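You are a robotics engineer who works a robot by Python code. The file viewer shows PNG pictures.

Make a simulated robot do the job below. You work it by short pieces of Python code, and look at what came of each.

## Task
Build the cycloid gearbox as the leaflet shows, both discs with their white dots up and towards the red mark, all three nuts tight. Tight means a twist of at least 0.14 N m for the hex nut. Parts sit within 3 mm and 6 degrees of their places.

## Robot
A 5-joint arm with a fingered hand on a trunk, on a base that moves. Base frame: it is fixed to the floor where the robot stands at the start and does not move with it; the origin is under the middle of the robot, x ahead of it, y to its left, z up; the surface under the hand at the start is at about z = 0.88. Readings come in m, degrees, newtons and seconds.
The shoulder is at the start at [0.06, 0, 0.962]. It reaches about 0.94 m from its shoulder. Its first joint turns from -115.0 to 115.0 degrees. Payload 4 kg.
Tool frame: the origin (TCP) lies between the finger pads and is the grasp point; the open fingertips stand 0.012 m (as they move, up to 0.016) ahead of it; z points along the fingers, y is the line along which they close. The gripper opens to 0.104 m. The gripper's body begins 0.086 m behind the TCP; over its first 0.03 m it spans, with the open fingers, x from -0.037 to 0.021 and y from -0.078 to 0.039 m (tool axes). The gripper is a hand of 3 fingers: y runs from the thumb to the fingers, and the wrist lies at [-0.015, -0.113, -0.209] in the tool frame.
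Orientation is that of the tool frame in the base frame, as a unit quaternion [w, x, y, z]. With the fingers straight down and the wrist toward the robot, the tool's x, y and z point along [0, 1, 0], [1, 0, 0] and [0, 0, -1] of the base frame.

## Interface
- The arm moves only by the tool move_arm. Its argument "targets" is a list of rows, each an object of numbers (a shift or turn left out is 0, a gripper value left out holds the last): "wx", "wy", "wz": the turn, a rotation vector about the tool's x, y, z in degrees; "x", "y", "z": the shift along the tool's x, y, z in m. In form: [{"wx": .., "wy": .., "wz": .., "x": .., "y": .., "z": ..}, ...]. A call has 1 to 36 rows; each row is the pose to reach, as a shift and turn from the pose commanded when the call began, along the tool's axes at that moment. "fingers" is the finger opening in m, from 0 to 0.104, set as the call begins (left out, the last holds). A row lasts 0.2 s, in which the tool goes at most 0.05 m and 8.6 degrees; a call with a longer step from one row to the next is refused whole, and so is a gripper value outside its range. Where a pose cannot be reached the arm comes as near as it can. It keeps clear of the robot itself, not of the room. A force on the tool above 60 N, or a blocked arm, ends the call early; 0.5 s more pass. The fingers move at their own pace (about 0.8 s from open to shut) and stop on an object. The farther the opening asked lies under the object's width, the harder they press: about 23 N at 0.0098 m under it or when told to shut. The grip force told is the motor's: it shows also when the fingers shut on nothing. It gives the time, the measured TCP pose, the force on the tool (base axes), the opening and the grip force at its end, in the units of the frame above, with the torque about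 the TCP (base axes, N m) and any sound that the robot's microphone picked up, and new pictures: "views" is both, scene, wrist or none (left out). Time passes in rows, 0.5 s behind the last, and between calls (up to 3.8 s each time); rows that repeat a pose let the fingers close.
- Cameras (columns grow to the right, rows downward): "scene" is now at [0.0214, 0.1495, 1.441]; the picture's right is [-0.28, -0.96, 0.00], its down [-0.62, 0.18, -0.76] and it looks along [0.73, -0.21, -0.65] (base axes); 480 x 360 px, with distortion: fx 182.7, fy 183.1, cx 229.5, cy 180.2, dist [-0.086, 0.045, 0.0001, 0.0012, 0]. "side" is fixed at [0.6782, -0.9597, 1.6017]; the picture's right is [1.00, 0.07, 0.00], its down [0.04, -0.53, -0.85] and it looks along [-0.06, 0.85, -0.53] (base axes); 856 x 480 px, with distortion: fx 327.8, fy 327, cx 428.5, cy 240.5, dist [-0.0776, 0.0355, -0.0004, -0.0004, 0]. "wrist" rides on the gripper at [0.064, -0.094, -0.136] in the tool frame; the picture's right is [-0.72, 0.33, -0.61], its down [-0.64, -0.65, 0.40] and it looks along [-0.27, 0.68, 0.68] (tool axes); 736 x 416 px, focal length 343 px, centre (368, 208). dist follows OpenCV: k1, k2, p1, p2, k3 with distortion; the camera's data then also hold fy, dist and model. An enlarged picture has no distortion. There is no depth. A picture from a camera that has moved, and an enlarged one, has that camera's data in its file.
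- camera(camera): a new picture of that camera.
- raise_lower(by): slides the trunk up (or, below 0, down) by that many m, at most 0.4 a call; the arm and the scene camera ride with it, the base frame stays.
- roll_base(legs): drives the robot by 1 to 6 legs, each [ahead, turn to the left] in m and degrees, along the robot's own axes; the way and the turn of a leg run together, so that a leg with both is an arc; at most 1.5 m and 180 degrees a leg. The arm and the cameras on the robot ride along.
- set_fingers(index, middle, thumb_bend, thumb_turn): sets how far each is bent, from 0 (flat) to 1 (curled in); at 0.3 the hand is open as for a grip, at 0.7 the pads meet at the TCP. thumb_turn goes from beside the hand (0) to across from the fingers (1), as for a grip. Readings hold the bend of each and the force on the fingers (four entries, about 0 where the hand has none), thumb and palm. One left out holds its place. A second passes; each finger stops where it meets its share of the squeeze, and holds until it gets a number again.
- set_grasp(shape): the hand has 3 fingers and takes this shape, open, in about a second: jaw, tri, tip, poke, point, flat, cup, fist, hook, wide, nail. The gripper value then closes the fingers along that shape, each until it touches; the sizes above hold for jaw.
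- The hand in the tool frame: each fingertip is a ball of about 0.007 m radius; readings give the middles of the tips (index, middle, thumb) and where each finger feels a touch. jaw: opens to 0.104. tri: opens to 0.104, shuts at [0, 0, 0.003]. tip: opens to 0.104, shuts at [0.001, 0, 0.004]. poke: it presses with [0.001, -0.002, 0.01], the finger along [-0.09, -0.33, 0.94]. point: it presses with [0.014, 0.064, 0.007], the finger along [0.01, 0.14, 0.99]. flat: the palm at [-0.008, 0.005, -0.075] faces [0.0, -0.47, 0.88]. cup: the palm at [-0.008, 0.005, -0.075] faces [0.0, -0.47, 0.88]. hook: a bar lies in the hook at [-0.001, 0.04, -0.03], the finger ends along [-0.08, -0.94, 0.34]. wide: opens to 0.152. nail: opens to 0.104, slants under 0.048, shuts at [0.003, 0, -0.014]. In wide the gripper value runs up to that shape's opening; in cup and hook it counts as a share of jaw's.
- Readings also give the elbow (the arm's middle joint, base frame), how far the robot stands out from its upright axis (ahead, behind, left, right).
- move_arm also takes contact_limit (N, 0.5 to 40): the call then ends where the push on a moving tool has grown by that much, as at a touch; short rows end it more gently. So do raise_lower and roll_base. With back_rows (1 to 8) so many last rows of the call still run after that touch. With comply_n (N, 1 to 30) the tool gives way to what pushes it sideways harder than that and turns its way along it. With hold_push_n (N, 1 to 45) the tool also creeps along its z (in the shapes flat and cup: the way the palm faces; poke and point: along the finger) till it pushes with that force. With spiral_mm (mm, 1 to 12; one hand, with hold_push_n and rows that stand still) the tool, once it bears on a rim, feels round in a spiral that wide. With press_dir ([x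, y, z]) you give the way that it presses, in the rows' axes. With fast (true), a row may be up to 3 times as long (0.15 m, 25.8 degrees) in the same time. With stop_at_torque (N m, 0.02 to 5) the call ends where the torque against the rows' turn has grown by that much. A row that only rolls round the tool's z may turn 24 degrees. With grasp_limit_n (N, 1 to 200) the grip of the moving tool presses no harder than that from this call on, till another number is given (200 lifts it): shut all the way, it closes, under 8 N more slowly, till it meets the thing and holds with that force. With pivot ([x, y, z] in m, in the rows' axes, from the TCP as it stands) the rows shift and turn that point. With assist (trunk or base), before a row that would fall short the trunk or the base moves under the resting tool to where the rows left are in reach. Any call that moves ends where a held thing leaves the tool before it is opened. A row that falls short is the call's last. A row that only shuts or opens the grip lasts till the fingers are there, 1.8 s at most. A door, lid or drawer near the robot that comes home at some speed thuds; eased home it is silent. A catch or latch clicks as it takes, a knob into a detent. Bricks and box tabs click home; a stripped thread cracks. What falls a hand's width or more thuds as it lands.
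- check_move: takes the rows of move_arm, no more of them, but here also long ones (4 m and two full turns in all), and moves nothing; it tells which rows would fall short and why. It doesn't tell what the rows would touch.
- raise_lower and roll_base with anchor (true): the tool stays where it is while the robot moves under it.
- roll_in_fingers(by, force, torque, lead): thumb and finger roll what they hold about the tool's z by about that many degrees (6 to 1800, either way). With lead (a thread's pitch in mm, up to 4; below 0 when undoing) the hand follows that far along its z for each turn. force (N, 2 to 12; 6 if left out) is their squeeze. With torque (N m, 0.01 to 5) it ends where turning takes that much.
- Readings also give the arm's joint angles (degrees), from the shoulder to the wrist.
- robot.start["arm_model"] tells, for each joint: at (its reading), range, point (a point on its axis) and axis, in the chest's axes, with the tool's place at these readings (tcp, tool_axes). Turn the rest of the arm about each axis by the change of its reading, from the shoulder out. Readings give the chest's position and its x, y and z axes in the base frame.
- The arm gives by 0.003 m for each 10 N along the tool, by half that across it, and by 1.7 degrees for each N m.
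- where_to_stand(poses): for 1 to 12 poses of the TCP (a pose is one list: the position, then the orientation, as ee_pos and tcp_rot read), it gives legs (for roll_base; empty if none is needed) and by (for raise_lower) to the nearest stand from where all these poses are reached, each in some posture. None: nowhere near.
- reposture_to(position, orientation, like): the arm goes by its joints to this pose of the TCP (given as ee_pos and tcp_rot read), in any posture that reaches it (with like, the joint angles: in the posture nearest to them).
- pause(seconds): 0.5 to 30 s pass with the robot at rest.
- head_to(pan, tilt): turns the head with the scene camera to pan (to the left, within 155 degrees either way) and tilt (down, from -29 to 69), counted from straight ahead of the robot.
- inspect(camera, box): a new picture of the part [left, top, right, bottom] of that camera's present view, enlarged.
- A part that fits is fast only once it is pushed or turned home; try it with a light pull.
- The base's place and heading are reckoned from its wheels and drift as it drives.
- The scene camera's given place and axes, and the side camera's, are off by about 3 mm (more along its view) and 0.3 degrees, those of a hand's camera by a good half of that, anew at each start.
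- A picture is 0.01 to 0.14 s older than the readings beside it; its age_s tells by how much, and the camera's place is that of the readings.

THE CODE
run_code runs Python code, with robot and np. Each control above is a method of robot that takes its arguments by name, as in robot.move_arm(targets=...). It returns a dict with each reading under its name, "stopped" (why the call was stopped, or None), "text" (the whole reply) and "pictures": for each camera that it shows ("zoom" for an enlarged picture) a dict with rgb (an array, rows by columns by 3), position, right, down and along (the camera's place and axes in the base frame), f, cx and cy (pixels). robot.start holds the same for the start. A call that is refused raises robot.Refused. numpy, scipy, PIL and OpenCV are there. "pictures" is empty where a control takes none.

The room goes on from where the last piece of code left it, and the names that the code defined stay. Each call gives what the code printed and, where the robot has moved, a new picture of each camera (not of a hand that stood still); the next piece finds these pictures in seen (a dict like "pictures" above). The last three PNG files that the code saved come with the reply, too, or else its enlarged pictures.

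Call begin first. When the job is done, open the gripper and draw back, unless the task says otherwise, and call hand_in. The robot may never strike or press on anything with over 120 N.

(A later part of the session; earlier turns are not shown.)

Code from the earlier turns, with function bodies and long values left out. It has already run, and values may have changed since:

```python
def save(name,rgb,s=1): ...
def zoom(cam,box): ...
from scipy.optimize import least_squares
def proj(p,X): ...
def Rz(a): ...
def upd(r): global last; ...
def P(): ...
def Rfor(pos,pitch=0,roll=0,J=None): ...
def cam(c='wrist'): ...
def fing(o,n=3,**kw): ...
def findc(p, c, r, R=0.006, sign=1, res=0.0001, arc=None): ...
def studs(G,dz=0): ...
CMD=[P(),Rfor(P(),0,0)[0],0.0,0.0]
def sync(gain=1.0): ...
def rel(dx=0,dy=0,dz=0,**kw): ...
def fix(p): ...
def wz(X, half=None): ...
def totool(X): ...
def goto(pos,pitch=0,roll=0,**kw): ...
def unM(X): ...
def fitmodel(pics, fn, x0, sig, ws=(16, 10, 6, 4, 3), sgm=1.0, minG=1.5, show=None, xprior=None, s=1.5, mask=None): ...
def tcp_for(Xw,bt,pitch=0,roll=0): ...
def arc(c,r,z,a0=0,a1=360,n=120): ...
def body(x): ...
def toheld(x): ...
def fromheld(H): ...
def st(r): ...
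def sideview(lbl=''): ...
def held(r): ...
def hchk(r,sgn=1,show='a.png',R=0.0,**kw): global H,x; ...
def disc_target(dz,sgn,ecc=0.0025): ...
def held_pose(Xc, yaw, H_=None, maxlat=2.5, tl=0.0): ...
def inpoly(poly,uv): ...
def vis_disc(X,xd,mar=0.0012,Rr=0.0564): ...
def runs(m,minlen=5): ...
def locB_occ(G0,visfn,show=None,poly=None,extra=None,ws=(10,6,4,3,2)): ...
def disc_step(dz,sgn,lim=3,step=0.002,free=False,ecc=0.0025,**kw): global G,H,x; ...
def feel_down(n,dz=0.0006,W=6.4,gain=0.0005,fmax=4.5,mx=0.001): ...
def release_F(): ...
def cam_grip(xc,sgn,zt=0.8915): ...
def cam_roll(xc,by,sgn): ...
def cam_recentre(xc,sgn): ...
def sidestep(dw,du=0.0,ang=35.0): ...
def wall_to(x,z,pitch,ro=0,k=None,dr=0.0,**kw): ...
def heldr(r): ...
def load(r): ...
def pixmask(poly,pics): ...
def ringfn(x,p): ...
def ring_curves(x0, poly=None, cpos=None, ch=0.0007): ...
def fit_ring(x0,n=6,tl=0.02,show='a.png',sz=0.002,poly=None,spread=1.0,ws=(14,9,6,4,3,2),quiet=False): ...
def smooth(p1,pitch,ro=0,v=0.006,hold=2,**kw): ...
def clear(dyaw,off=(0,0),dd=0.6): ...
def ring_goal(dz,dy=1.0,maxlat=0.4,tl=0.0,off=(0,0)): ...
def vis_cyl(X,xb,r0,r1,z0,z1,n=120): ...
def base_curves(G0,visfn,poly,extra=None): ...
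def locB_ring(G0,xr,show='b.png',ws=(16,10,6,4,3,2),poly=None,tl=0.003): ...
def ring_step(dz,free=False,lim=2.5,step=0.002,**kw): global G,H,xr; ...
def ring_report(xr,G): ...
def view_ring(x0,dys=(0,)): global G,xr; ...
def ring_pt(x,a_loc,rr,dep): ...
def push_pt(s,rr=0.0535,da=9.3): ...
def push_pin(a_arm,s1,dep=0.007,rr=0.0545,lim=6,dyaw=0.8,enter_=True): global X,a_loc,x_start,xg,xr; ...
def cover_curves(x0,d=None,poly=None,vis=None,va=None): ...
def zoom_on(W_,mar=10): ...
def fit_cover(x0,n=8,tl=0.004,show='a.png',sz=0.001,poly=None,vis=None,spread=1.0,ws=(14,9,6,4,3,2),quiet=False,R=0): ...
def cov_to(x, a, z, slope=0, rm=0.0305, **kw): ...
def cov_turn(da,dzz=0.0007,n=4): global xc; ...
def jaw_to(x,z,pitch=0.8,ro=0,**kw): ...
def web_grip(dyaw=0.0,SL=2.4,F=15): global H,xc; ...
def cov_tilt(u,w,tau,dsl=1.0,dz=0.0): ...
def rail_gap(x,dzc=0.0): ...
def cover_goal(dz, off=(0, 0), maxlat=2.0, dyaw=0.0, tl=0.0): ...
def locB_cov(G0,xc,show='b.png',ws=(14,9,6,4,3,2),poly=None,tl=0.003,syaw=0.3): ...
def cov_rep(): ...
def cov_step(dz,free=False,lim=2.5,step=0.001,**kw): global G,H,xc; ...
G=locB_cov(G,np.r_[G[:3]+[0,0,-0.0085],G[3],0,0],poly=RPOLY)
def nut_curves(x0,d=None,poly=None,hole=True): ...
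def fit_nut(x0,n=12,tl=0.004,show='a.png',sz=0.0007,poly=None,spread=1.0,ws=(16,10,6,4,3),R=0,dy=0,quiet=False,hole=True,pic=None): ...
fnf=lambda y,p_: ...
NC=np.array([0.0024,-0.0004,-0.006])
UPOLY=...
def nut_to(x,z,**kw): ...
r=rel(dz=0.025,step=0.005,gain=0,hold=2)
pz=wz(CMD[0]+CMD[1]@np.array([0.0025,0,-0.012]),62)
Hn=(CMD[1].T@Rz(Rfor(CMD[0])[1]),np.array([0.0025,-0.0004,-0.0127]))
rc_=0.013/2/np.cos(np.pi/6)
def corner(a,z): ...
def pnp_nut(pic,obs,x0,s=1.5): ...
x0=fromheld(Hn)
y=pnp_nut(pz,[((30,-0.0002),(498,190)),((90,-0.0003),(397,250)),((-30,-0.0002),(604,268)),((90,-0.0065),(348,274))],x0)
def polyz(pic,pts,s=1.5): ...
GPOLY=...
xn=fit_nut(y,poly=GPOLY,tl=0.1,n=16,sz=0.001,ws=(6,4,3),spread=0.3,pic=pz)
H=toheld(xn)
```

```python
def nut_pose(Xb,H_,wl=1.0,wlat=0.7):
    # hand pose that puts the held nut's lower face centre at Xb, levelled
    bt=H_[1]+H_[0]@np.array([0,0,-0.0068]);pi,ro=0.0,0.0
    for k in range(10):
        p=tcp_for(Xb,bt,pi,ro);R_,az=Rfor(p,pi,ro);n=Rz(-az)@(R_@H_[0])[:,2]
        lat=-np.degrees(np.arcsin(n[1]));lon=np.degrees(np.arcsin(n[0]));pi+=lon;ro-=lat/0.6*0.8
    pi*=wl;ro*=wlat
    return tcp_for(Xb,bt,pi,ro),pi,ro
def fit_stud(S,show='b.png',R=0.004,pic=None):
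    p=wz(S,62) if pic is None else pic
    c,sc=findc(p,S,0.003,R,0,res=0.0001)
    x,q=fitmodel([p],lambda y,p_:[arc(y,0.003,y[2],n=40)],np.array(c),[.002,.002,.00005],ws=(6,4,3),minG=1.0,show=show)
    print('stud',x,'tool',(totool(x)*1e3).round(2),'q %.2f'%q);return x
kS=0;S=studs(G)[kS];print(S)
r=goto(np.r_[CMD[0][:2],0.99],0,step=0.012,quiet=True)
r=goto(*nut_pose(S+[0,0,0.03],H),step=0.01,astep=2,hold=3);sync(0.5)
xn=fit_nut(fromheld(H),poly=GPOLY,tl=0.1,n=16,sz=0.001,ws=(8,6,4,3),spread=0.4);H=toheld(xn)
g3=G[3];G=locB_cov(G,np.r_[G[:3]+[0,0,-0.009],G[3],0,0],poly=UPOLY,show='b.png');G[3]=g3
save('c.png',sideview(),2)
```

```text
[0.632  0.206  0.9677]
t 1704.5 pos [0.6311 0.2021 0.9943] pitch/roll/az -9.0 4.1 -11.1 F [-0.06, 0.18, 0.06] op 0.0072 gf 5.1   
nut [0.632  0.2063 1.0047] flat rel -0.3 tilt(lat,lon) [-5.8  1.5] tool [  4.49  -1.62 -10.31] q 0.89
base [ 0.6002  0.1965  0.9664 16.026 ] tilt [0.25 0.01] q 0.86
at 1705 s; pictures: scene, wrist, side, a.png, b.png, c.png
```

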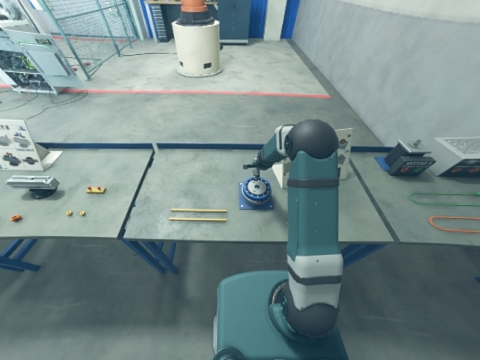

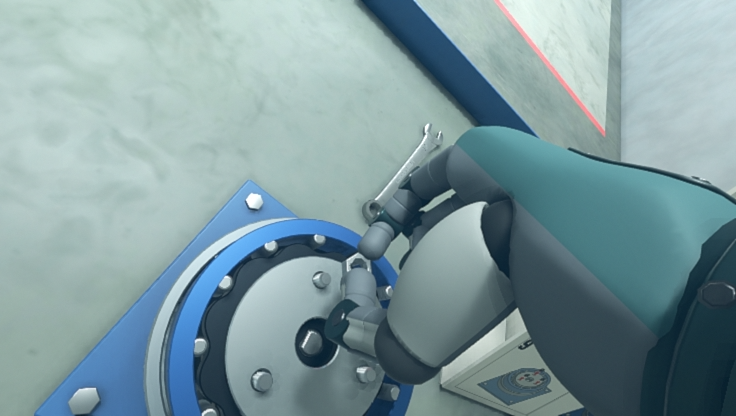

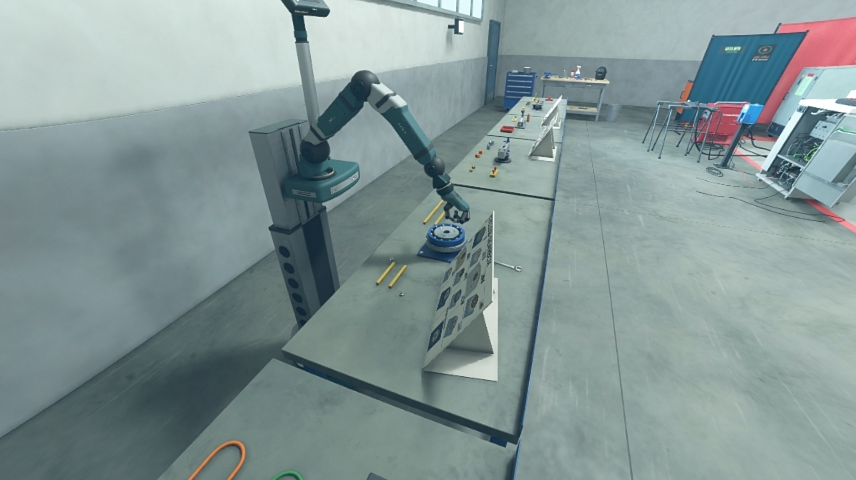

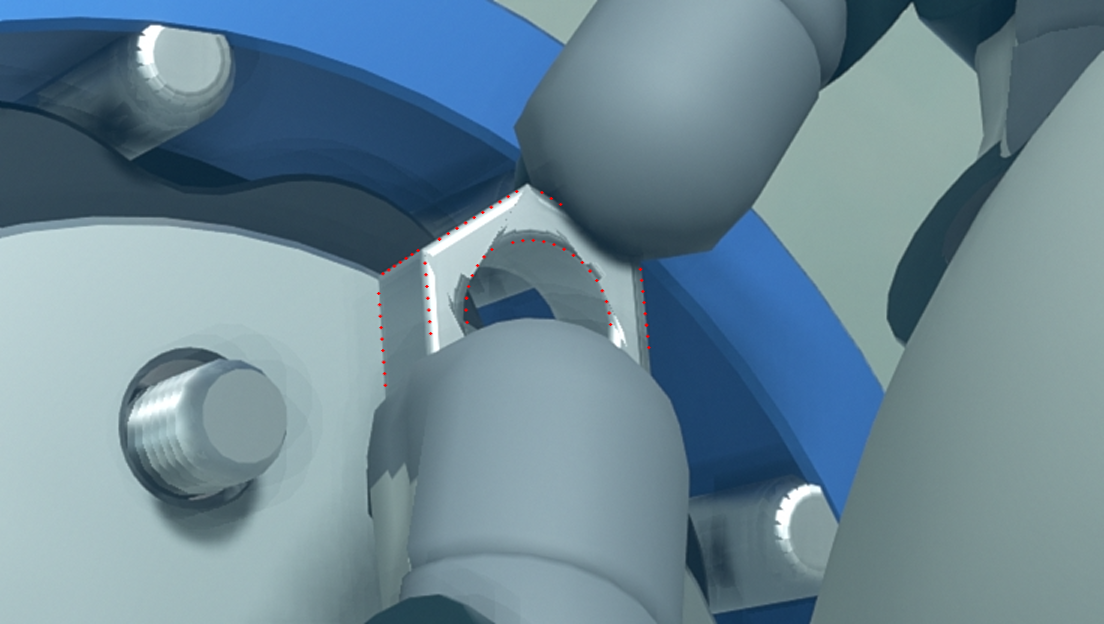

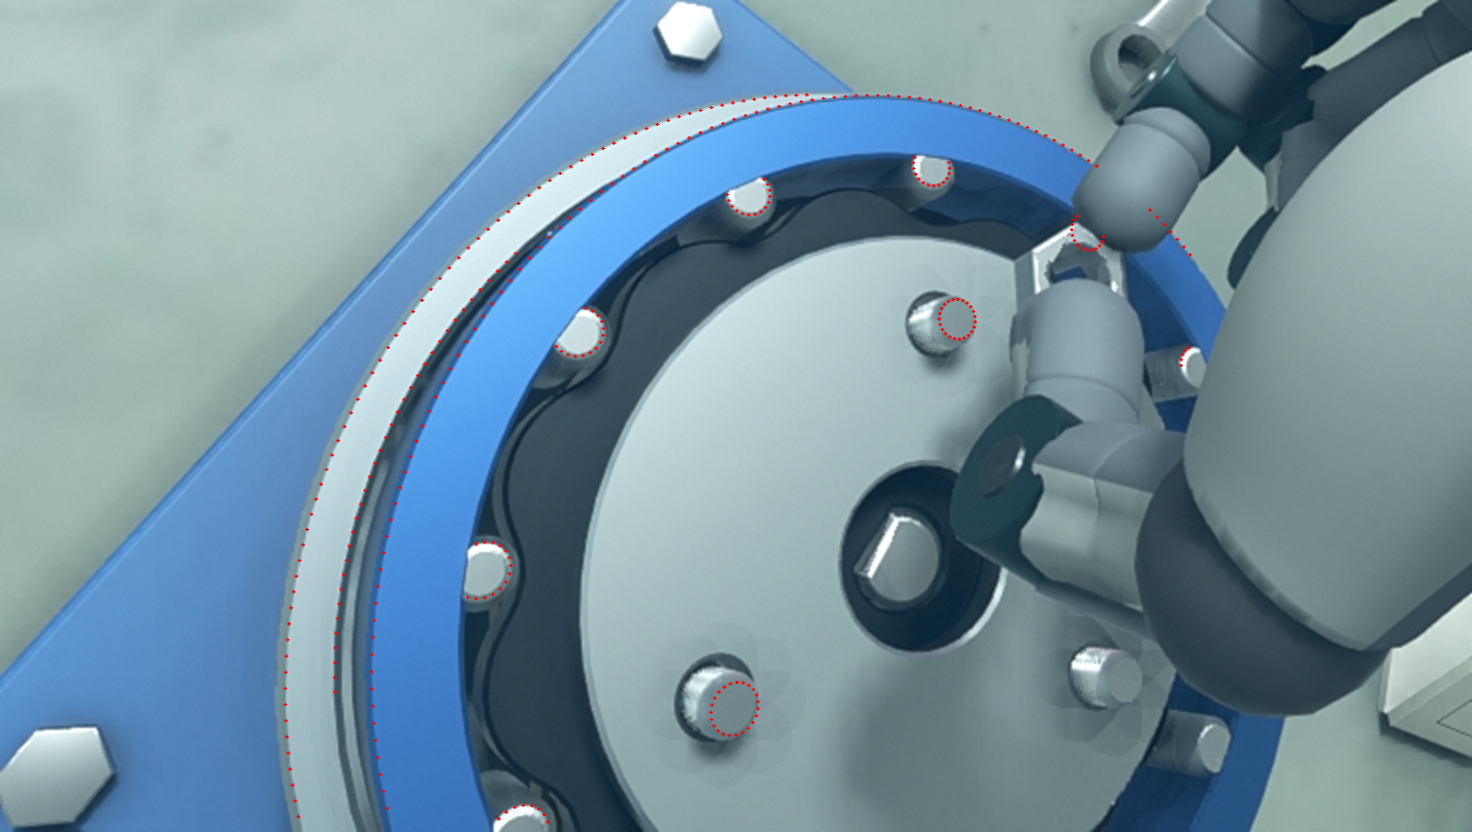

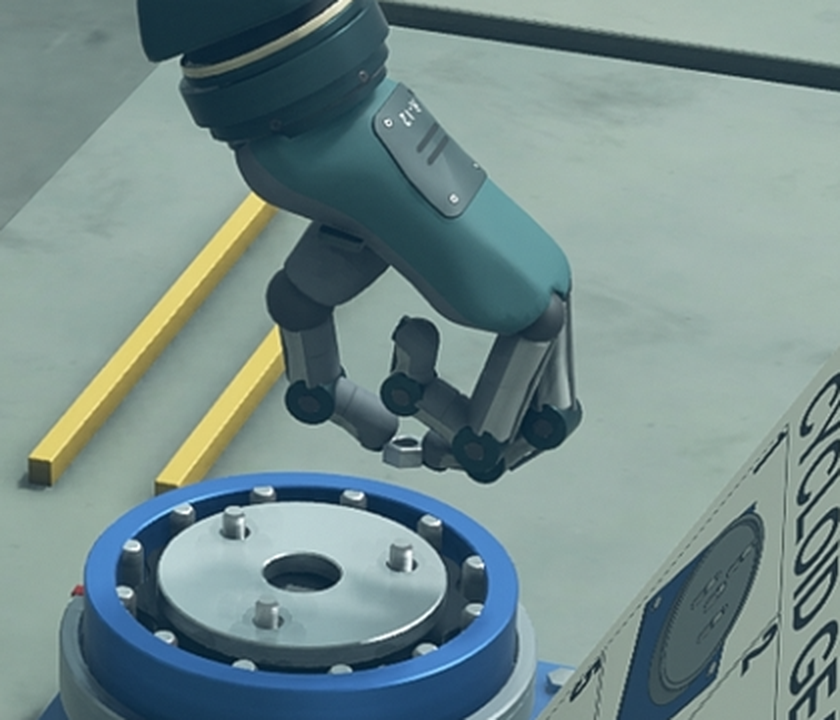

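```python
ps=cam('side');Xs=unM(xn[:3]);u,v=proj(ps,Xs)[0]
z=zoom('side',[round(u-30),round(v-17),round(u+30),round(v+17)]);save('c.png',z['rgb'],1.6)
_nc=nut_curves
def nut_curves(x0,d=None,poly=None,hole=True):
    Cs=_nc(x0,d,None,hole)
    pf=fix(dict(f=343.1,cx=368.,cy=208.));R_,t_=body(x0);o=R_.T@(pf['position']-t_);a=np.degrees(np.arctan2(o[1],o[0]))
    if hole: Cs+=[arc([0,0],0.0043,-0.0065,a+135,a+225,14)]
    if poly is None: return Cs
    out=[]
    for C in Cs:
        m=~inpoly(poly,proj(pf,C@R_.T+t_));out+=[C[s_] for s_ in runs(m,3)]
    return out
pzz=wz(xn[:3],62)
for k in range(4):
    x0=fromheld(H);x0[4:]+=np.random.default_rng(k).normal(size=2)*0.05
    y=fit_nut(x0,poly=GPOLY,tl=0.2,n=16,sz=0.002,ws=(8,6,4,3,2),spread=0.3,pic=pzz)
```

```text
nut [0.632  0.2063 1.0046] flat rel 0.6 tilt(lat,lon) [-5.5 -0.4] tool [  4.45  -1.57 -10.19] q 0.90
nut [0.632  0.2063 1.0046] flat rel 0.6 tilt(lat,lon) [-5.6 -0.4] tool [  4.45  -1.58 -10.19] q 0.92
nut [0.632  0.2063 1.0046] flat rel 0.5 tilt(lat,lon) [-5.6 -0.4] tool [  4.45  -1.57 -10.18] q 0.90
nut [0.632  0.2063 1.0046] flat rel 0.6 tilt(lat,lon) [-5.4 -0.5] tool [  4.43  -1.54 -10.14] q 0.90
at 1705 s; pictures: c.png, a.png
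```

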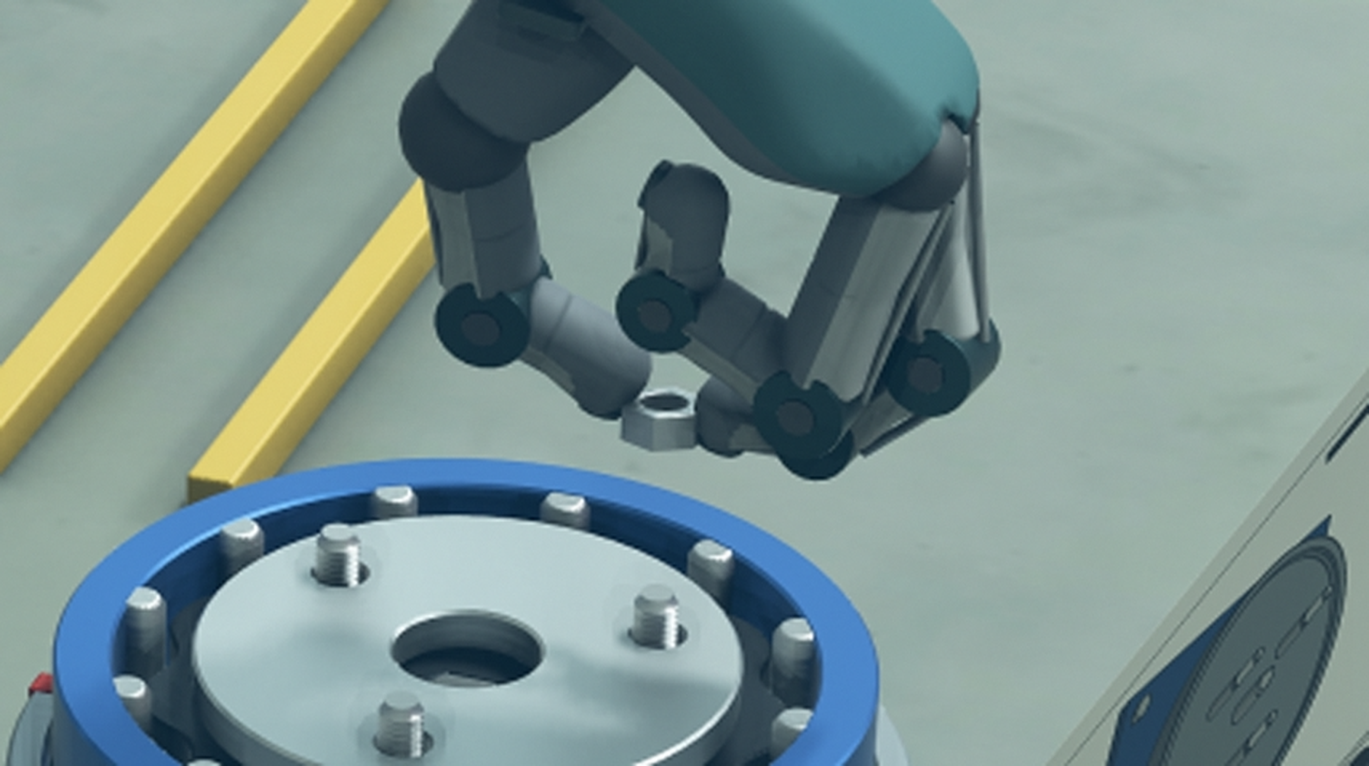

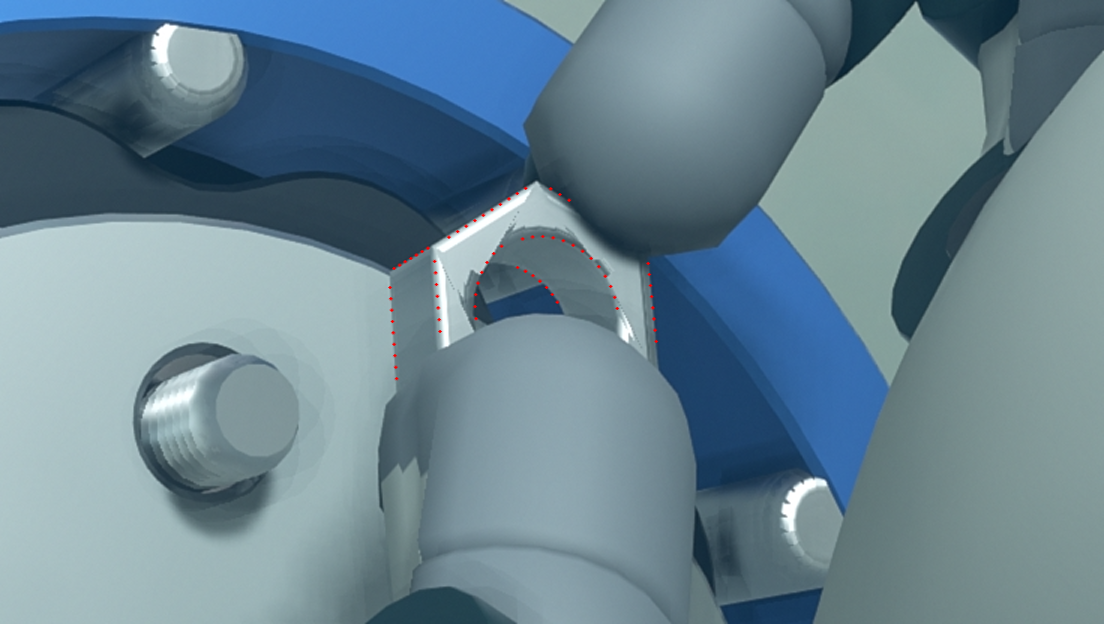

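```python
xn=y;H=toheld(xn)
def nut_rep(S):
    R_,t_=body(xn);b=R_@[0,0,-0.0068]+t_;print('   nut bottom - stud top (far,left,up)',(Rz(-Rfor(S)[1])@(b-S)*1e3).round(2),'hand',np.round(CMD[2:],1))
def nut_meas(kS,zs=True):
    global xn,H,G,S
    xn=fit_nut(fromheld(H),poly=GPOLY,tl=0.15,n=16,sz=0.0015,ws=(8,6,4,3,2),spread=0.4);H=toheld(xn)
    g3=G[3];G=locB_cov(G,np.r_[G[:3]+[0,0,-0.009],G[3],0,0],poly=UPOLY,show='b.png',ws=(9,6,4,3,2));G[3]=g3;S=studs(G)[kS];nut_rep(S)
S=studs(G)[kS]
r=goto(*nut_pose(S+[0,0,0.014],H,wlat=0.9),step=0.004,astep=1.5,hold=3,gain=0)
nut_meas(kS);S1=fit_stud(S,show='c.png',R=0.002);print((S1-S)*1e3)
```

```text
t 1707.0 pos [0.6307 0.2023 0.9766] pitch/roll/az -9.5 14.0 -11.8 F [0.0, -0.08, -0.17] op 0.0072 gf 5.1   
nut [0.6328 0.206  0.987 ] flat rel -8.5 tilt(lat,lon) [-1.3 -0.5] tool [ 4.39 -1.51 -9.97] q 0.89
base [ 0.5999  0.1968  0.9662 15.9273] tilt [ 0.15 -0.05] q 0.85
   nut bottom - stud top (far,left,up) [ 0.33 -0.31 14.06] hand [-9.2 14.3]
stud [0.6328 0.2072 0.9662] tool [ 3.01  1.56 10.64] q 0.53
[0.1796 0.9521 0.0004]
at 1707 s; pictures: scene, wrist, side, a.png, b.png, c.png
```

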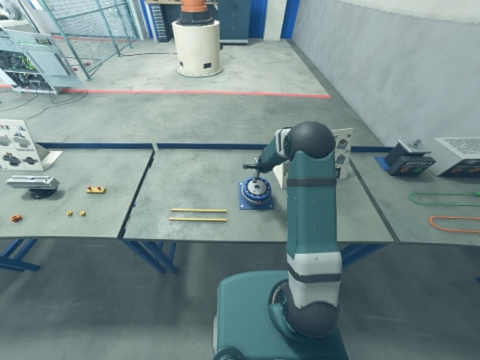

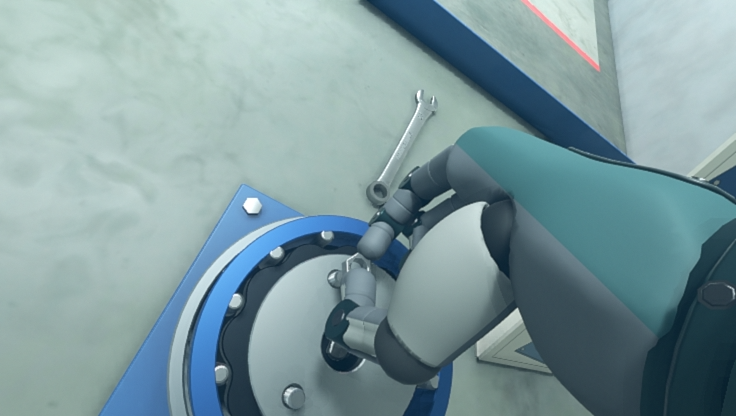

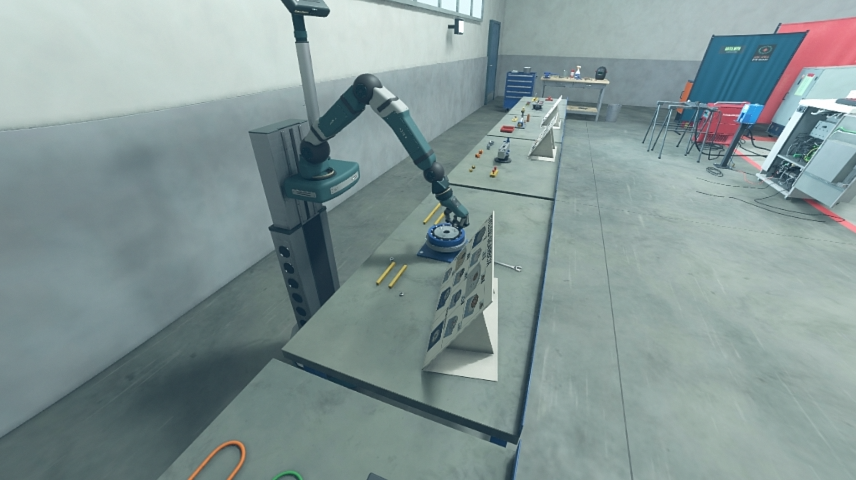

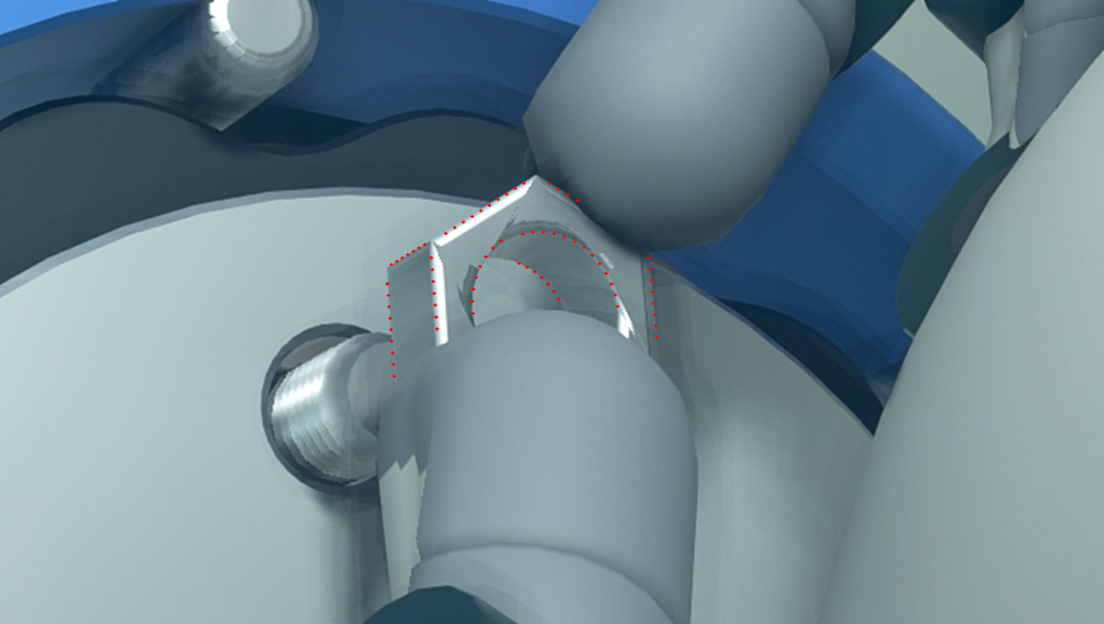

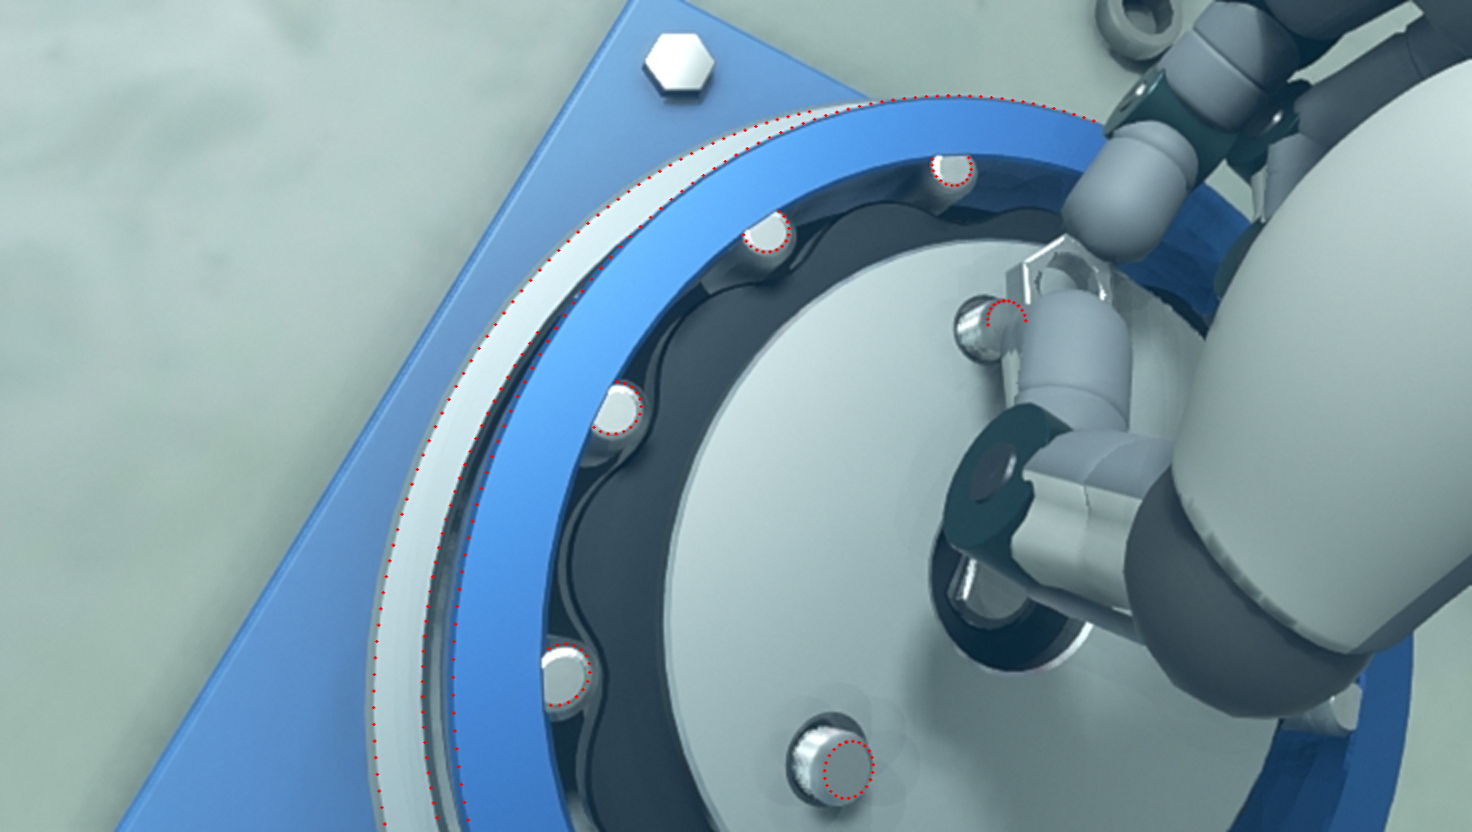

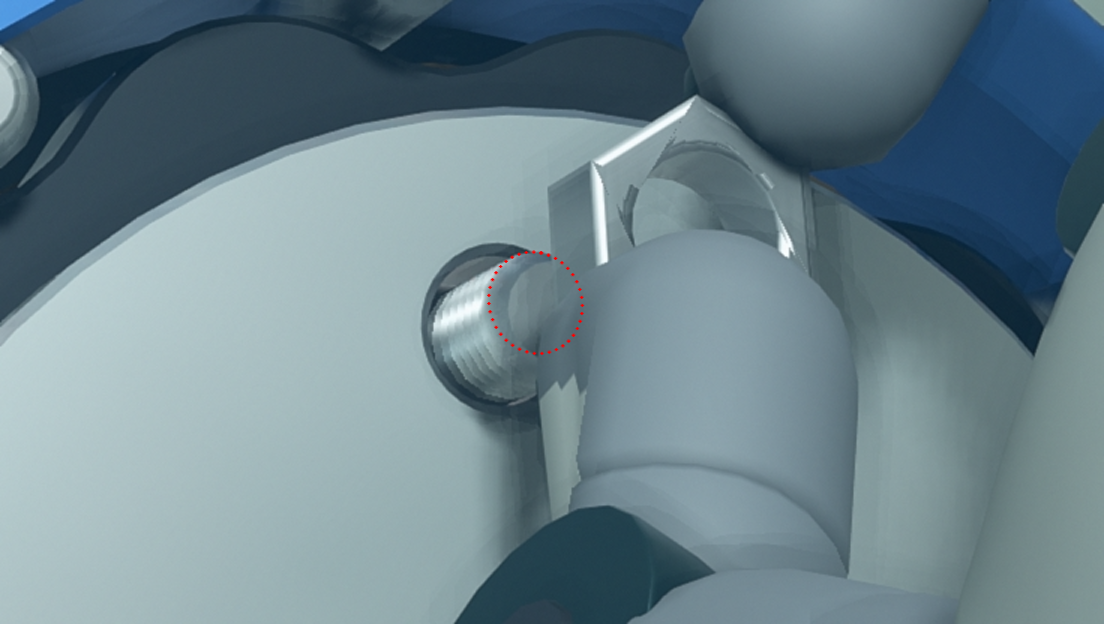

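```python
r=goto(*nut_pose(S+[0,0,0.004],H,wlat=0.85),step=0.002,astep=1,hold=3,gain=0,quiet=True)
nut_meas(kS)
r=goto(*nut_pose(S+[0,0,-0.004],H,wlat=0.85),step=0.0006,astep=0.5,contact_limit=1.5,gain=0);r=upd(robot.pause(seconds=0.5));st(r)
nut_meas(kS)
ps=cam('side');u,v=proj(ps,unM(xn[:3]))[0];save('c.png',zoom('side',[round(u-30),round(v-17),round(u+30),round(v+17)])['rgb'],1.6)
```

```text
nut [0.6325 0.2064 0.9771] flat rel -9.4 tilt(lat,lon) [-1.2 -0.2] tool [  4.4   -1.62 -10.04] q 0.90
base [ 0.5998  0.1957  0.9664 16.0627] tilt [ 0.16 -0.08] q 0.83
   nut bottom - stud top (far,left,up) [-0.17  1.14  3.88] hand [-9.7 14.5]
t 1712.2 pos [0.6296 0.2026 0.9587] pitch/roll/az -9.9 14.5 -11.8 F [-0.9, 0.0, -0.1] op 0.007 gf 4.7 STOP: stopped in row 14: the force on the tool changed by as much as was asked; the commanded pose now lies on the row's line, as far along as the tool got 
   F [-0.51, 0.17, 0.49] T [0.0, -0.01, -0.04] z 0.9587 op 0.007 gf 4.8 ff [4.0, 0.0, 0.1, 0.0, 4.7, 0.1] 
   tips [[0.0043, 0.0103, -0.0148], [-0.0092, -0.0033, -0.057], [0.003, -0.0148, -0.0149]] 
   touch [[0.0006, 0.0047, -0.0082], None, [0.0017, -0.0091, -0.0082]]
nut [0.6323 0.2058 0.9691] flat rel -11.3 tilt(lat,lon) [0.1 0.5] tool [ 4.78 -1.98 -9.69] q 0.82
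base [ 0.6     0.1962  0.9653 16.1162] tilt [ 0.3  -0.07] q 0.88
   nut bottom - stud top (far,left,up) [-0.44  0.12 -3.02] hand [-9.9 14.6]
at 1713 s; pictures: scene, wrist, side, a.png, b.png, c.png
```

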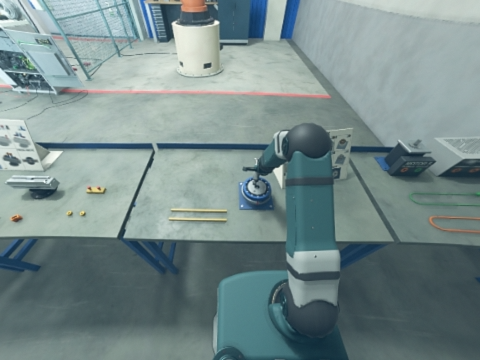

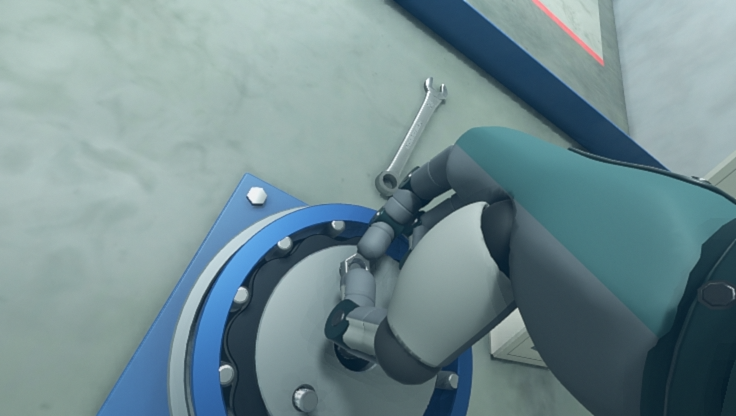

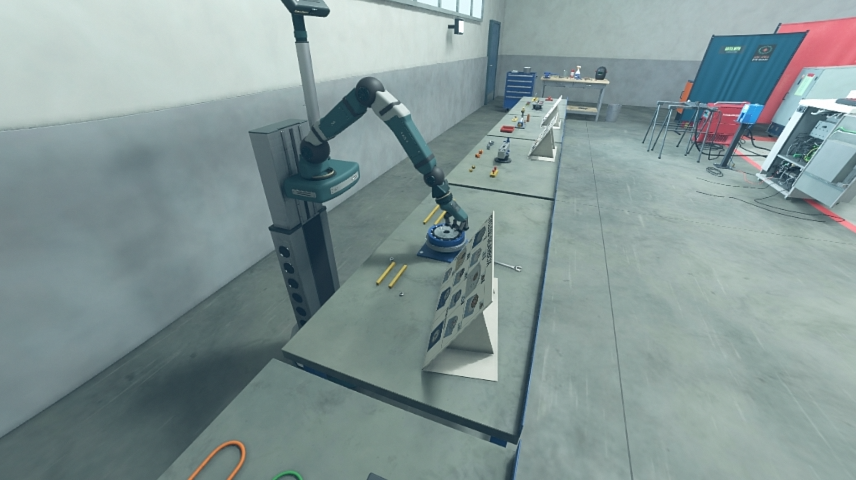

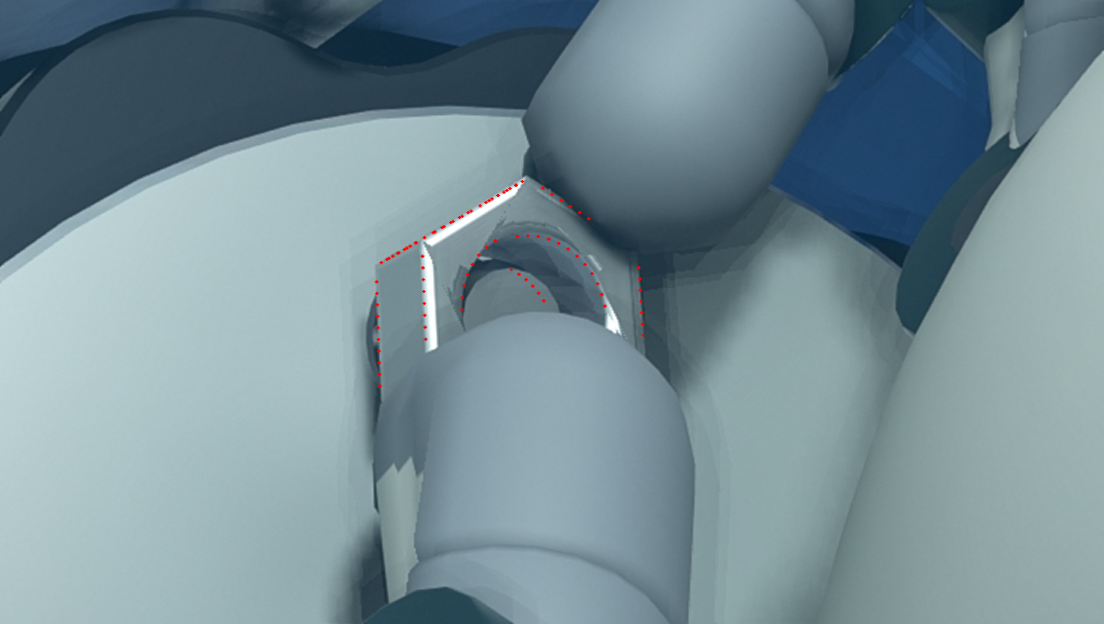

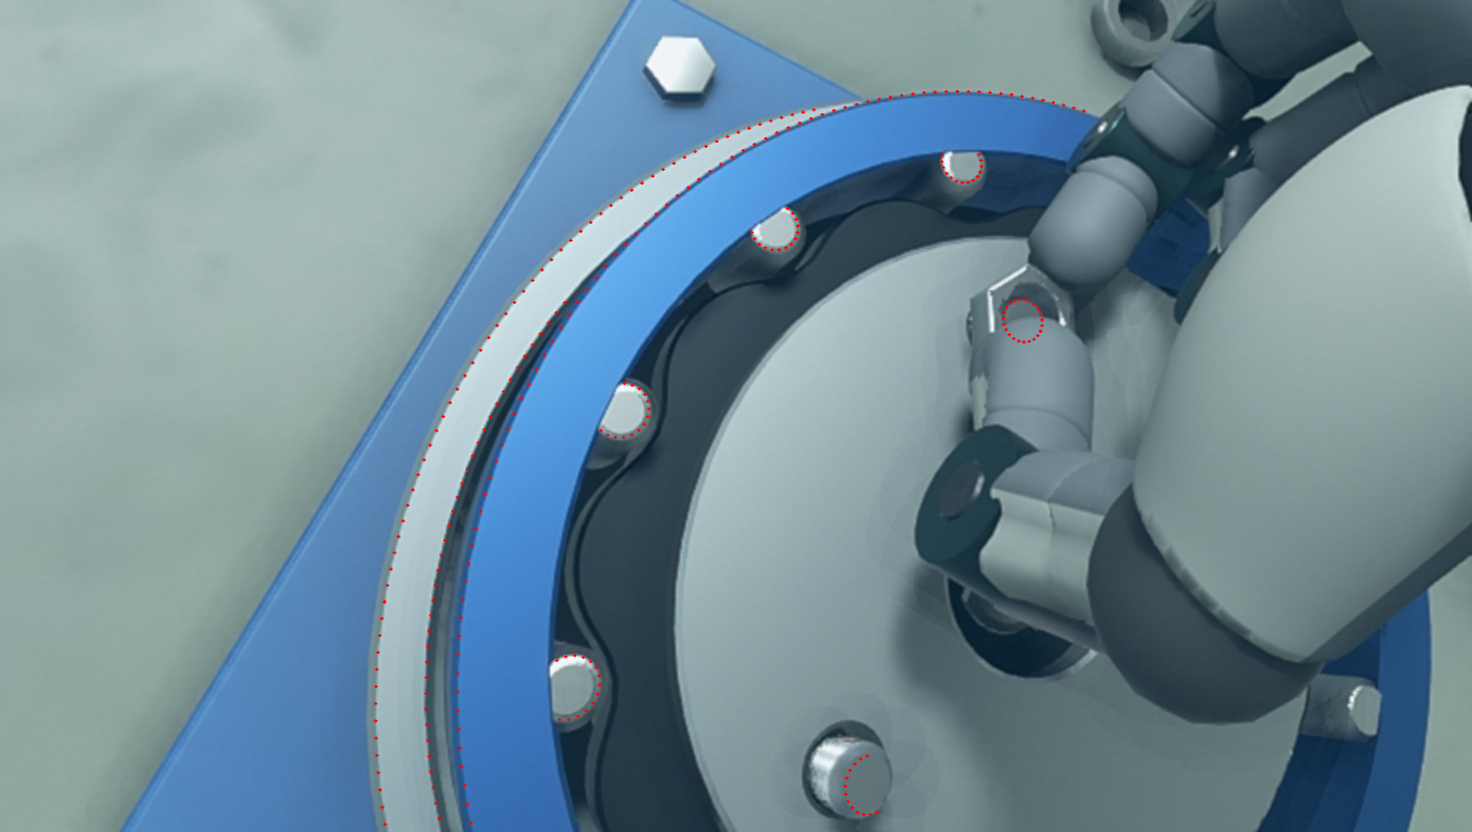

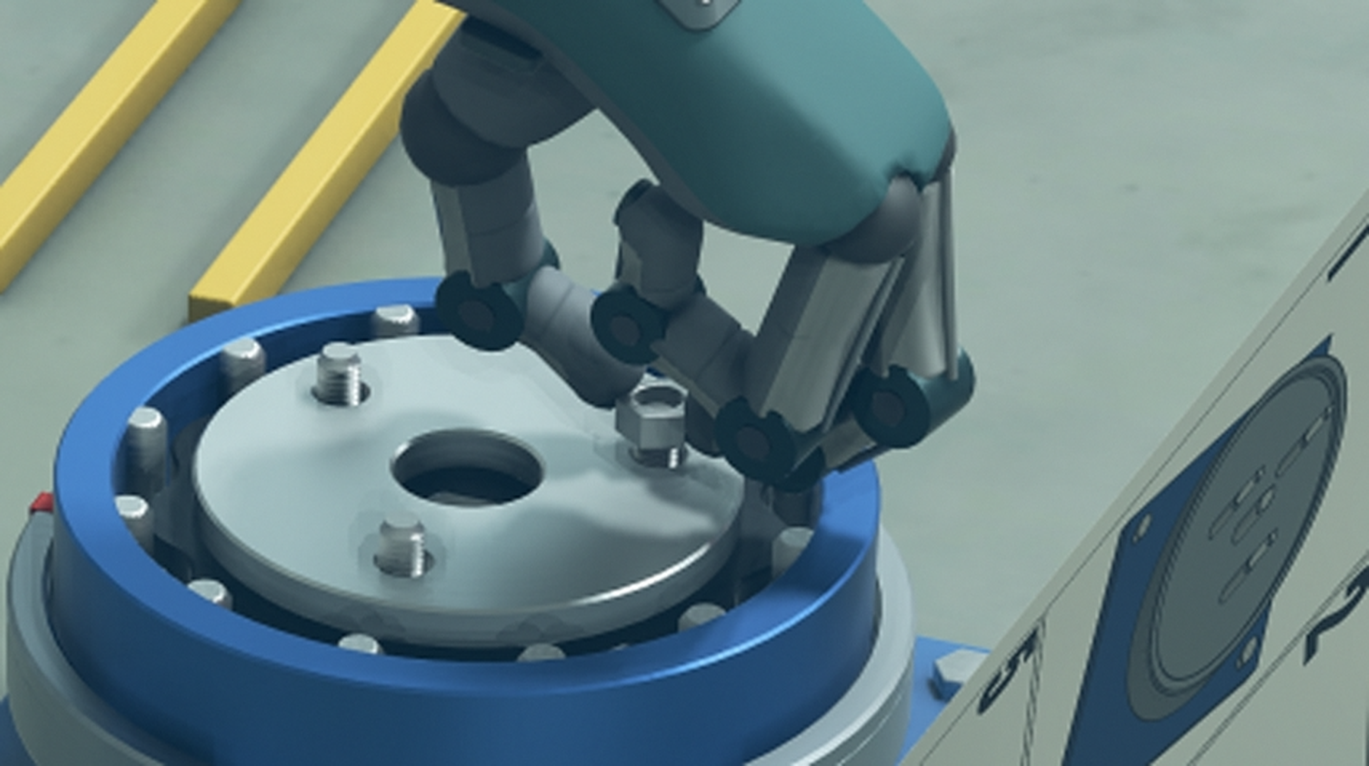

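```python
r=fing(0.021,5,grasp_limit_n=200);st(r)
r=goto(tcp_for(S+[0,0,-0.001],NC,0,0),0,0,step=0.002,astep=1.5,hold=3,gain=0,contact_limit=2.5);st(r)
def nut_on(kS,dzb,yaw,dy=30,**kw):
    global G,S,xn
    g3=G[3];G=locB_cov(G,np.r_[G[:3]+[0,0,-0.009],G[3],0,0],poly=UPOLY,show='b.png',ws=(9,6,4,3,2));G[3]=g3;S=studs(G)[kS]
    xn=fit_nut(np.r_[S+[0,0,dzb+0.0068],yaw,0,0],poly=UPOLY,dy=dy,hole=False,**kw);nut_rep(S)
def sidez(X,name='c.png'):
    ps=cam('side');u,v=proj(ps,unM(X))[0];save(name,zoom('side',[round(u-30),round(v-17),round(u+30),round(v+17)])['rgb'],1.6)
nut_on(kS,-0.003,xn[3],dy=10,tl=0.03,sz=0.0015);sidez(S)
```

```text
F [0.11, 0.02, 0.03] T [0.01, -0.03, -0.03] z 0.9586 op 0.0208 gf 0.2 ff [0.0, 0.0, 0.0, 0.1, 0.0, 0.1] 
   tips [[0.0028, 0.0177, -0.0131], [-0.0094, -0.0043, -0.0476], [0.0024, -0.0197, -0.0146]] 
   touch None
t 1718.7 pos [0.6328 0.2032 0.96  ] pitch/roll/az -0.2 -0.1 -10.8 F [-0.31, 0.28, -0.02] op 0.0208 gf 0.0   
   F [-0.31, 0.28, -0.02] T [-0.01, -0.01, -0.03] z 0.96 op 0.0208 gf 0.0 ff [0.0, 0.1, 0.0, 0.0, 0.0, 0.0] 
   tips [[0.0028, 0.0177, -0.0131], [-0.0094, -0.0043, -0.0476], [0.0024, -0.0197, -0.0146]] 
   touch None
base [ 0.5996  0.1963  0.9642 15.7856] tilt [ 0.11 -0.11] q 0.84
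nut [0.6319 0.2057 0.968 ] flat rel -9.7 tilt(lat,lon) [-0.2 -0.5] tool [ 2.31 -1.18 -9.7 ] q 0.92
   nut bottom - stud top (far,left,up) [-0.29 -0.13 -2.99] hand [0. 0.]
at 1719 s; pictures: scene, wrist, side, b.png, a.png, c.png
```

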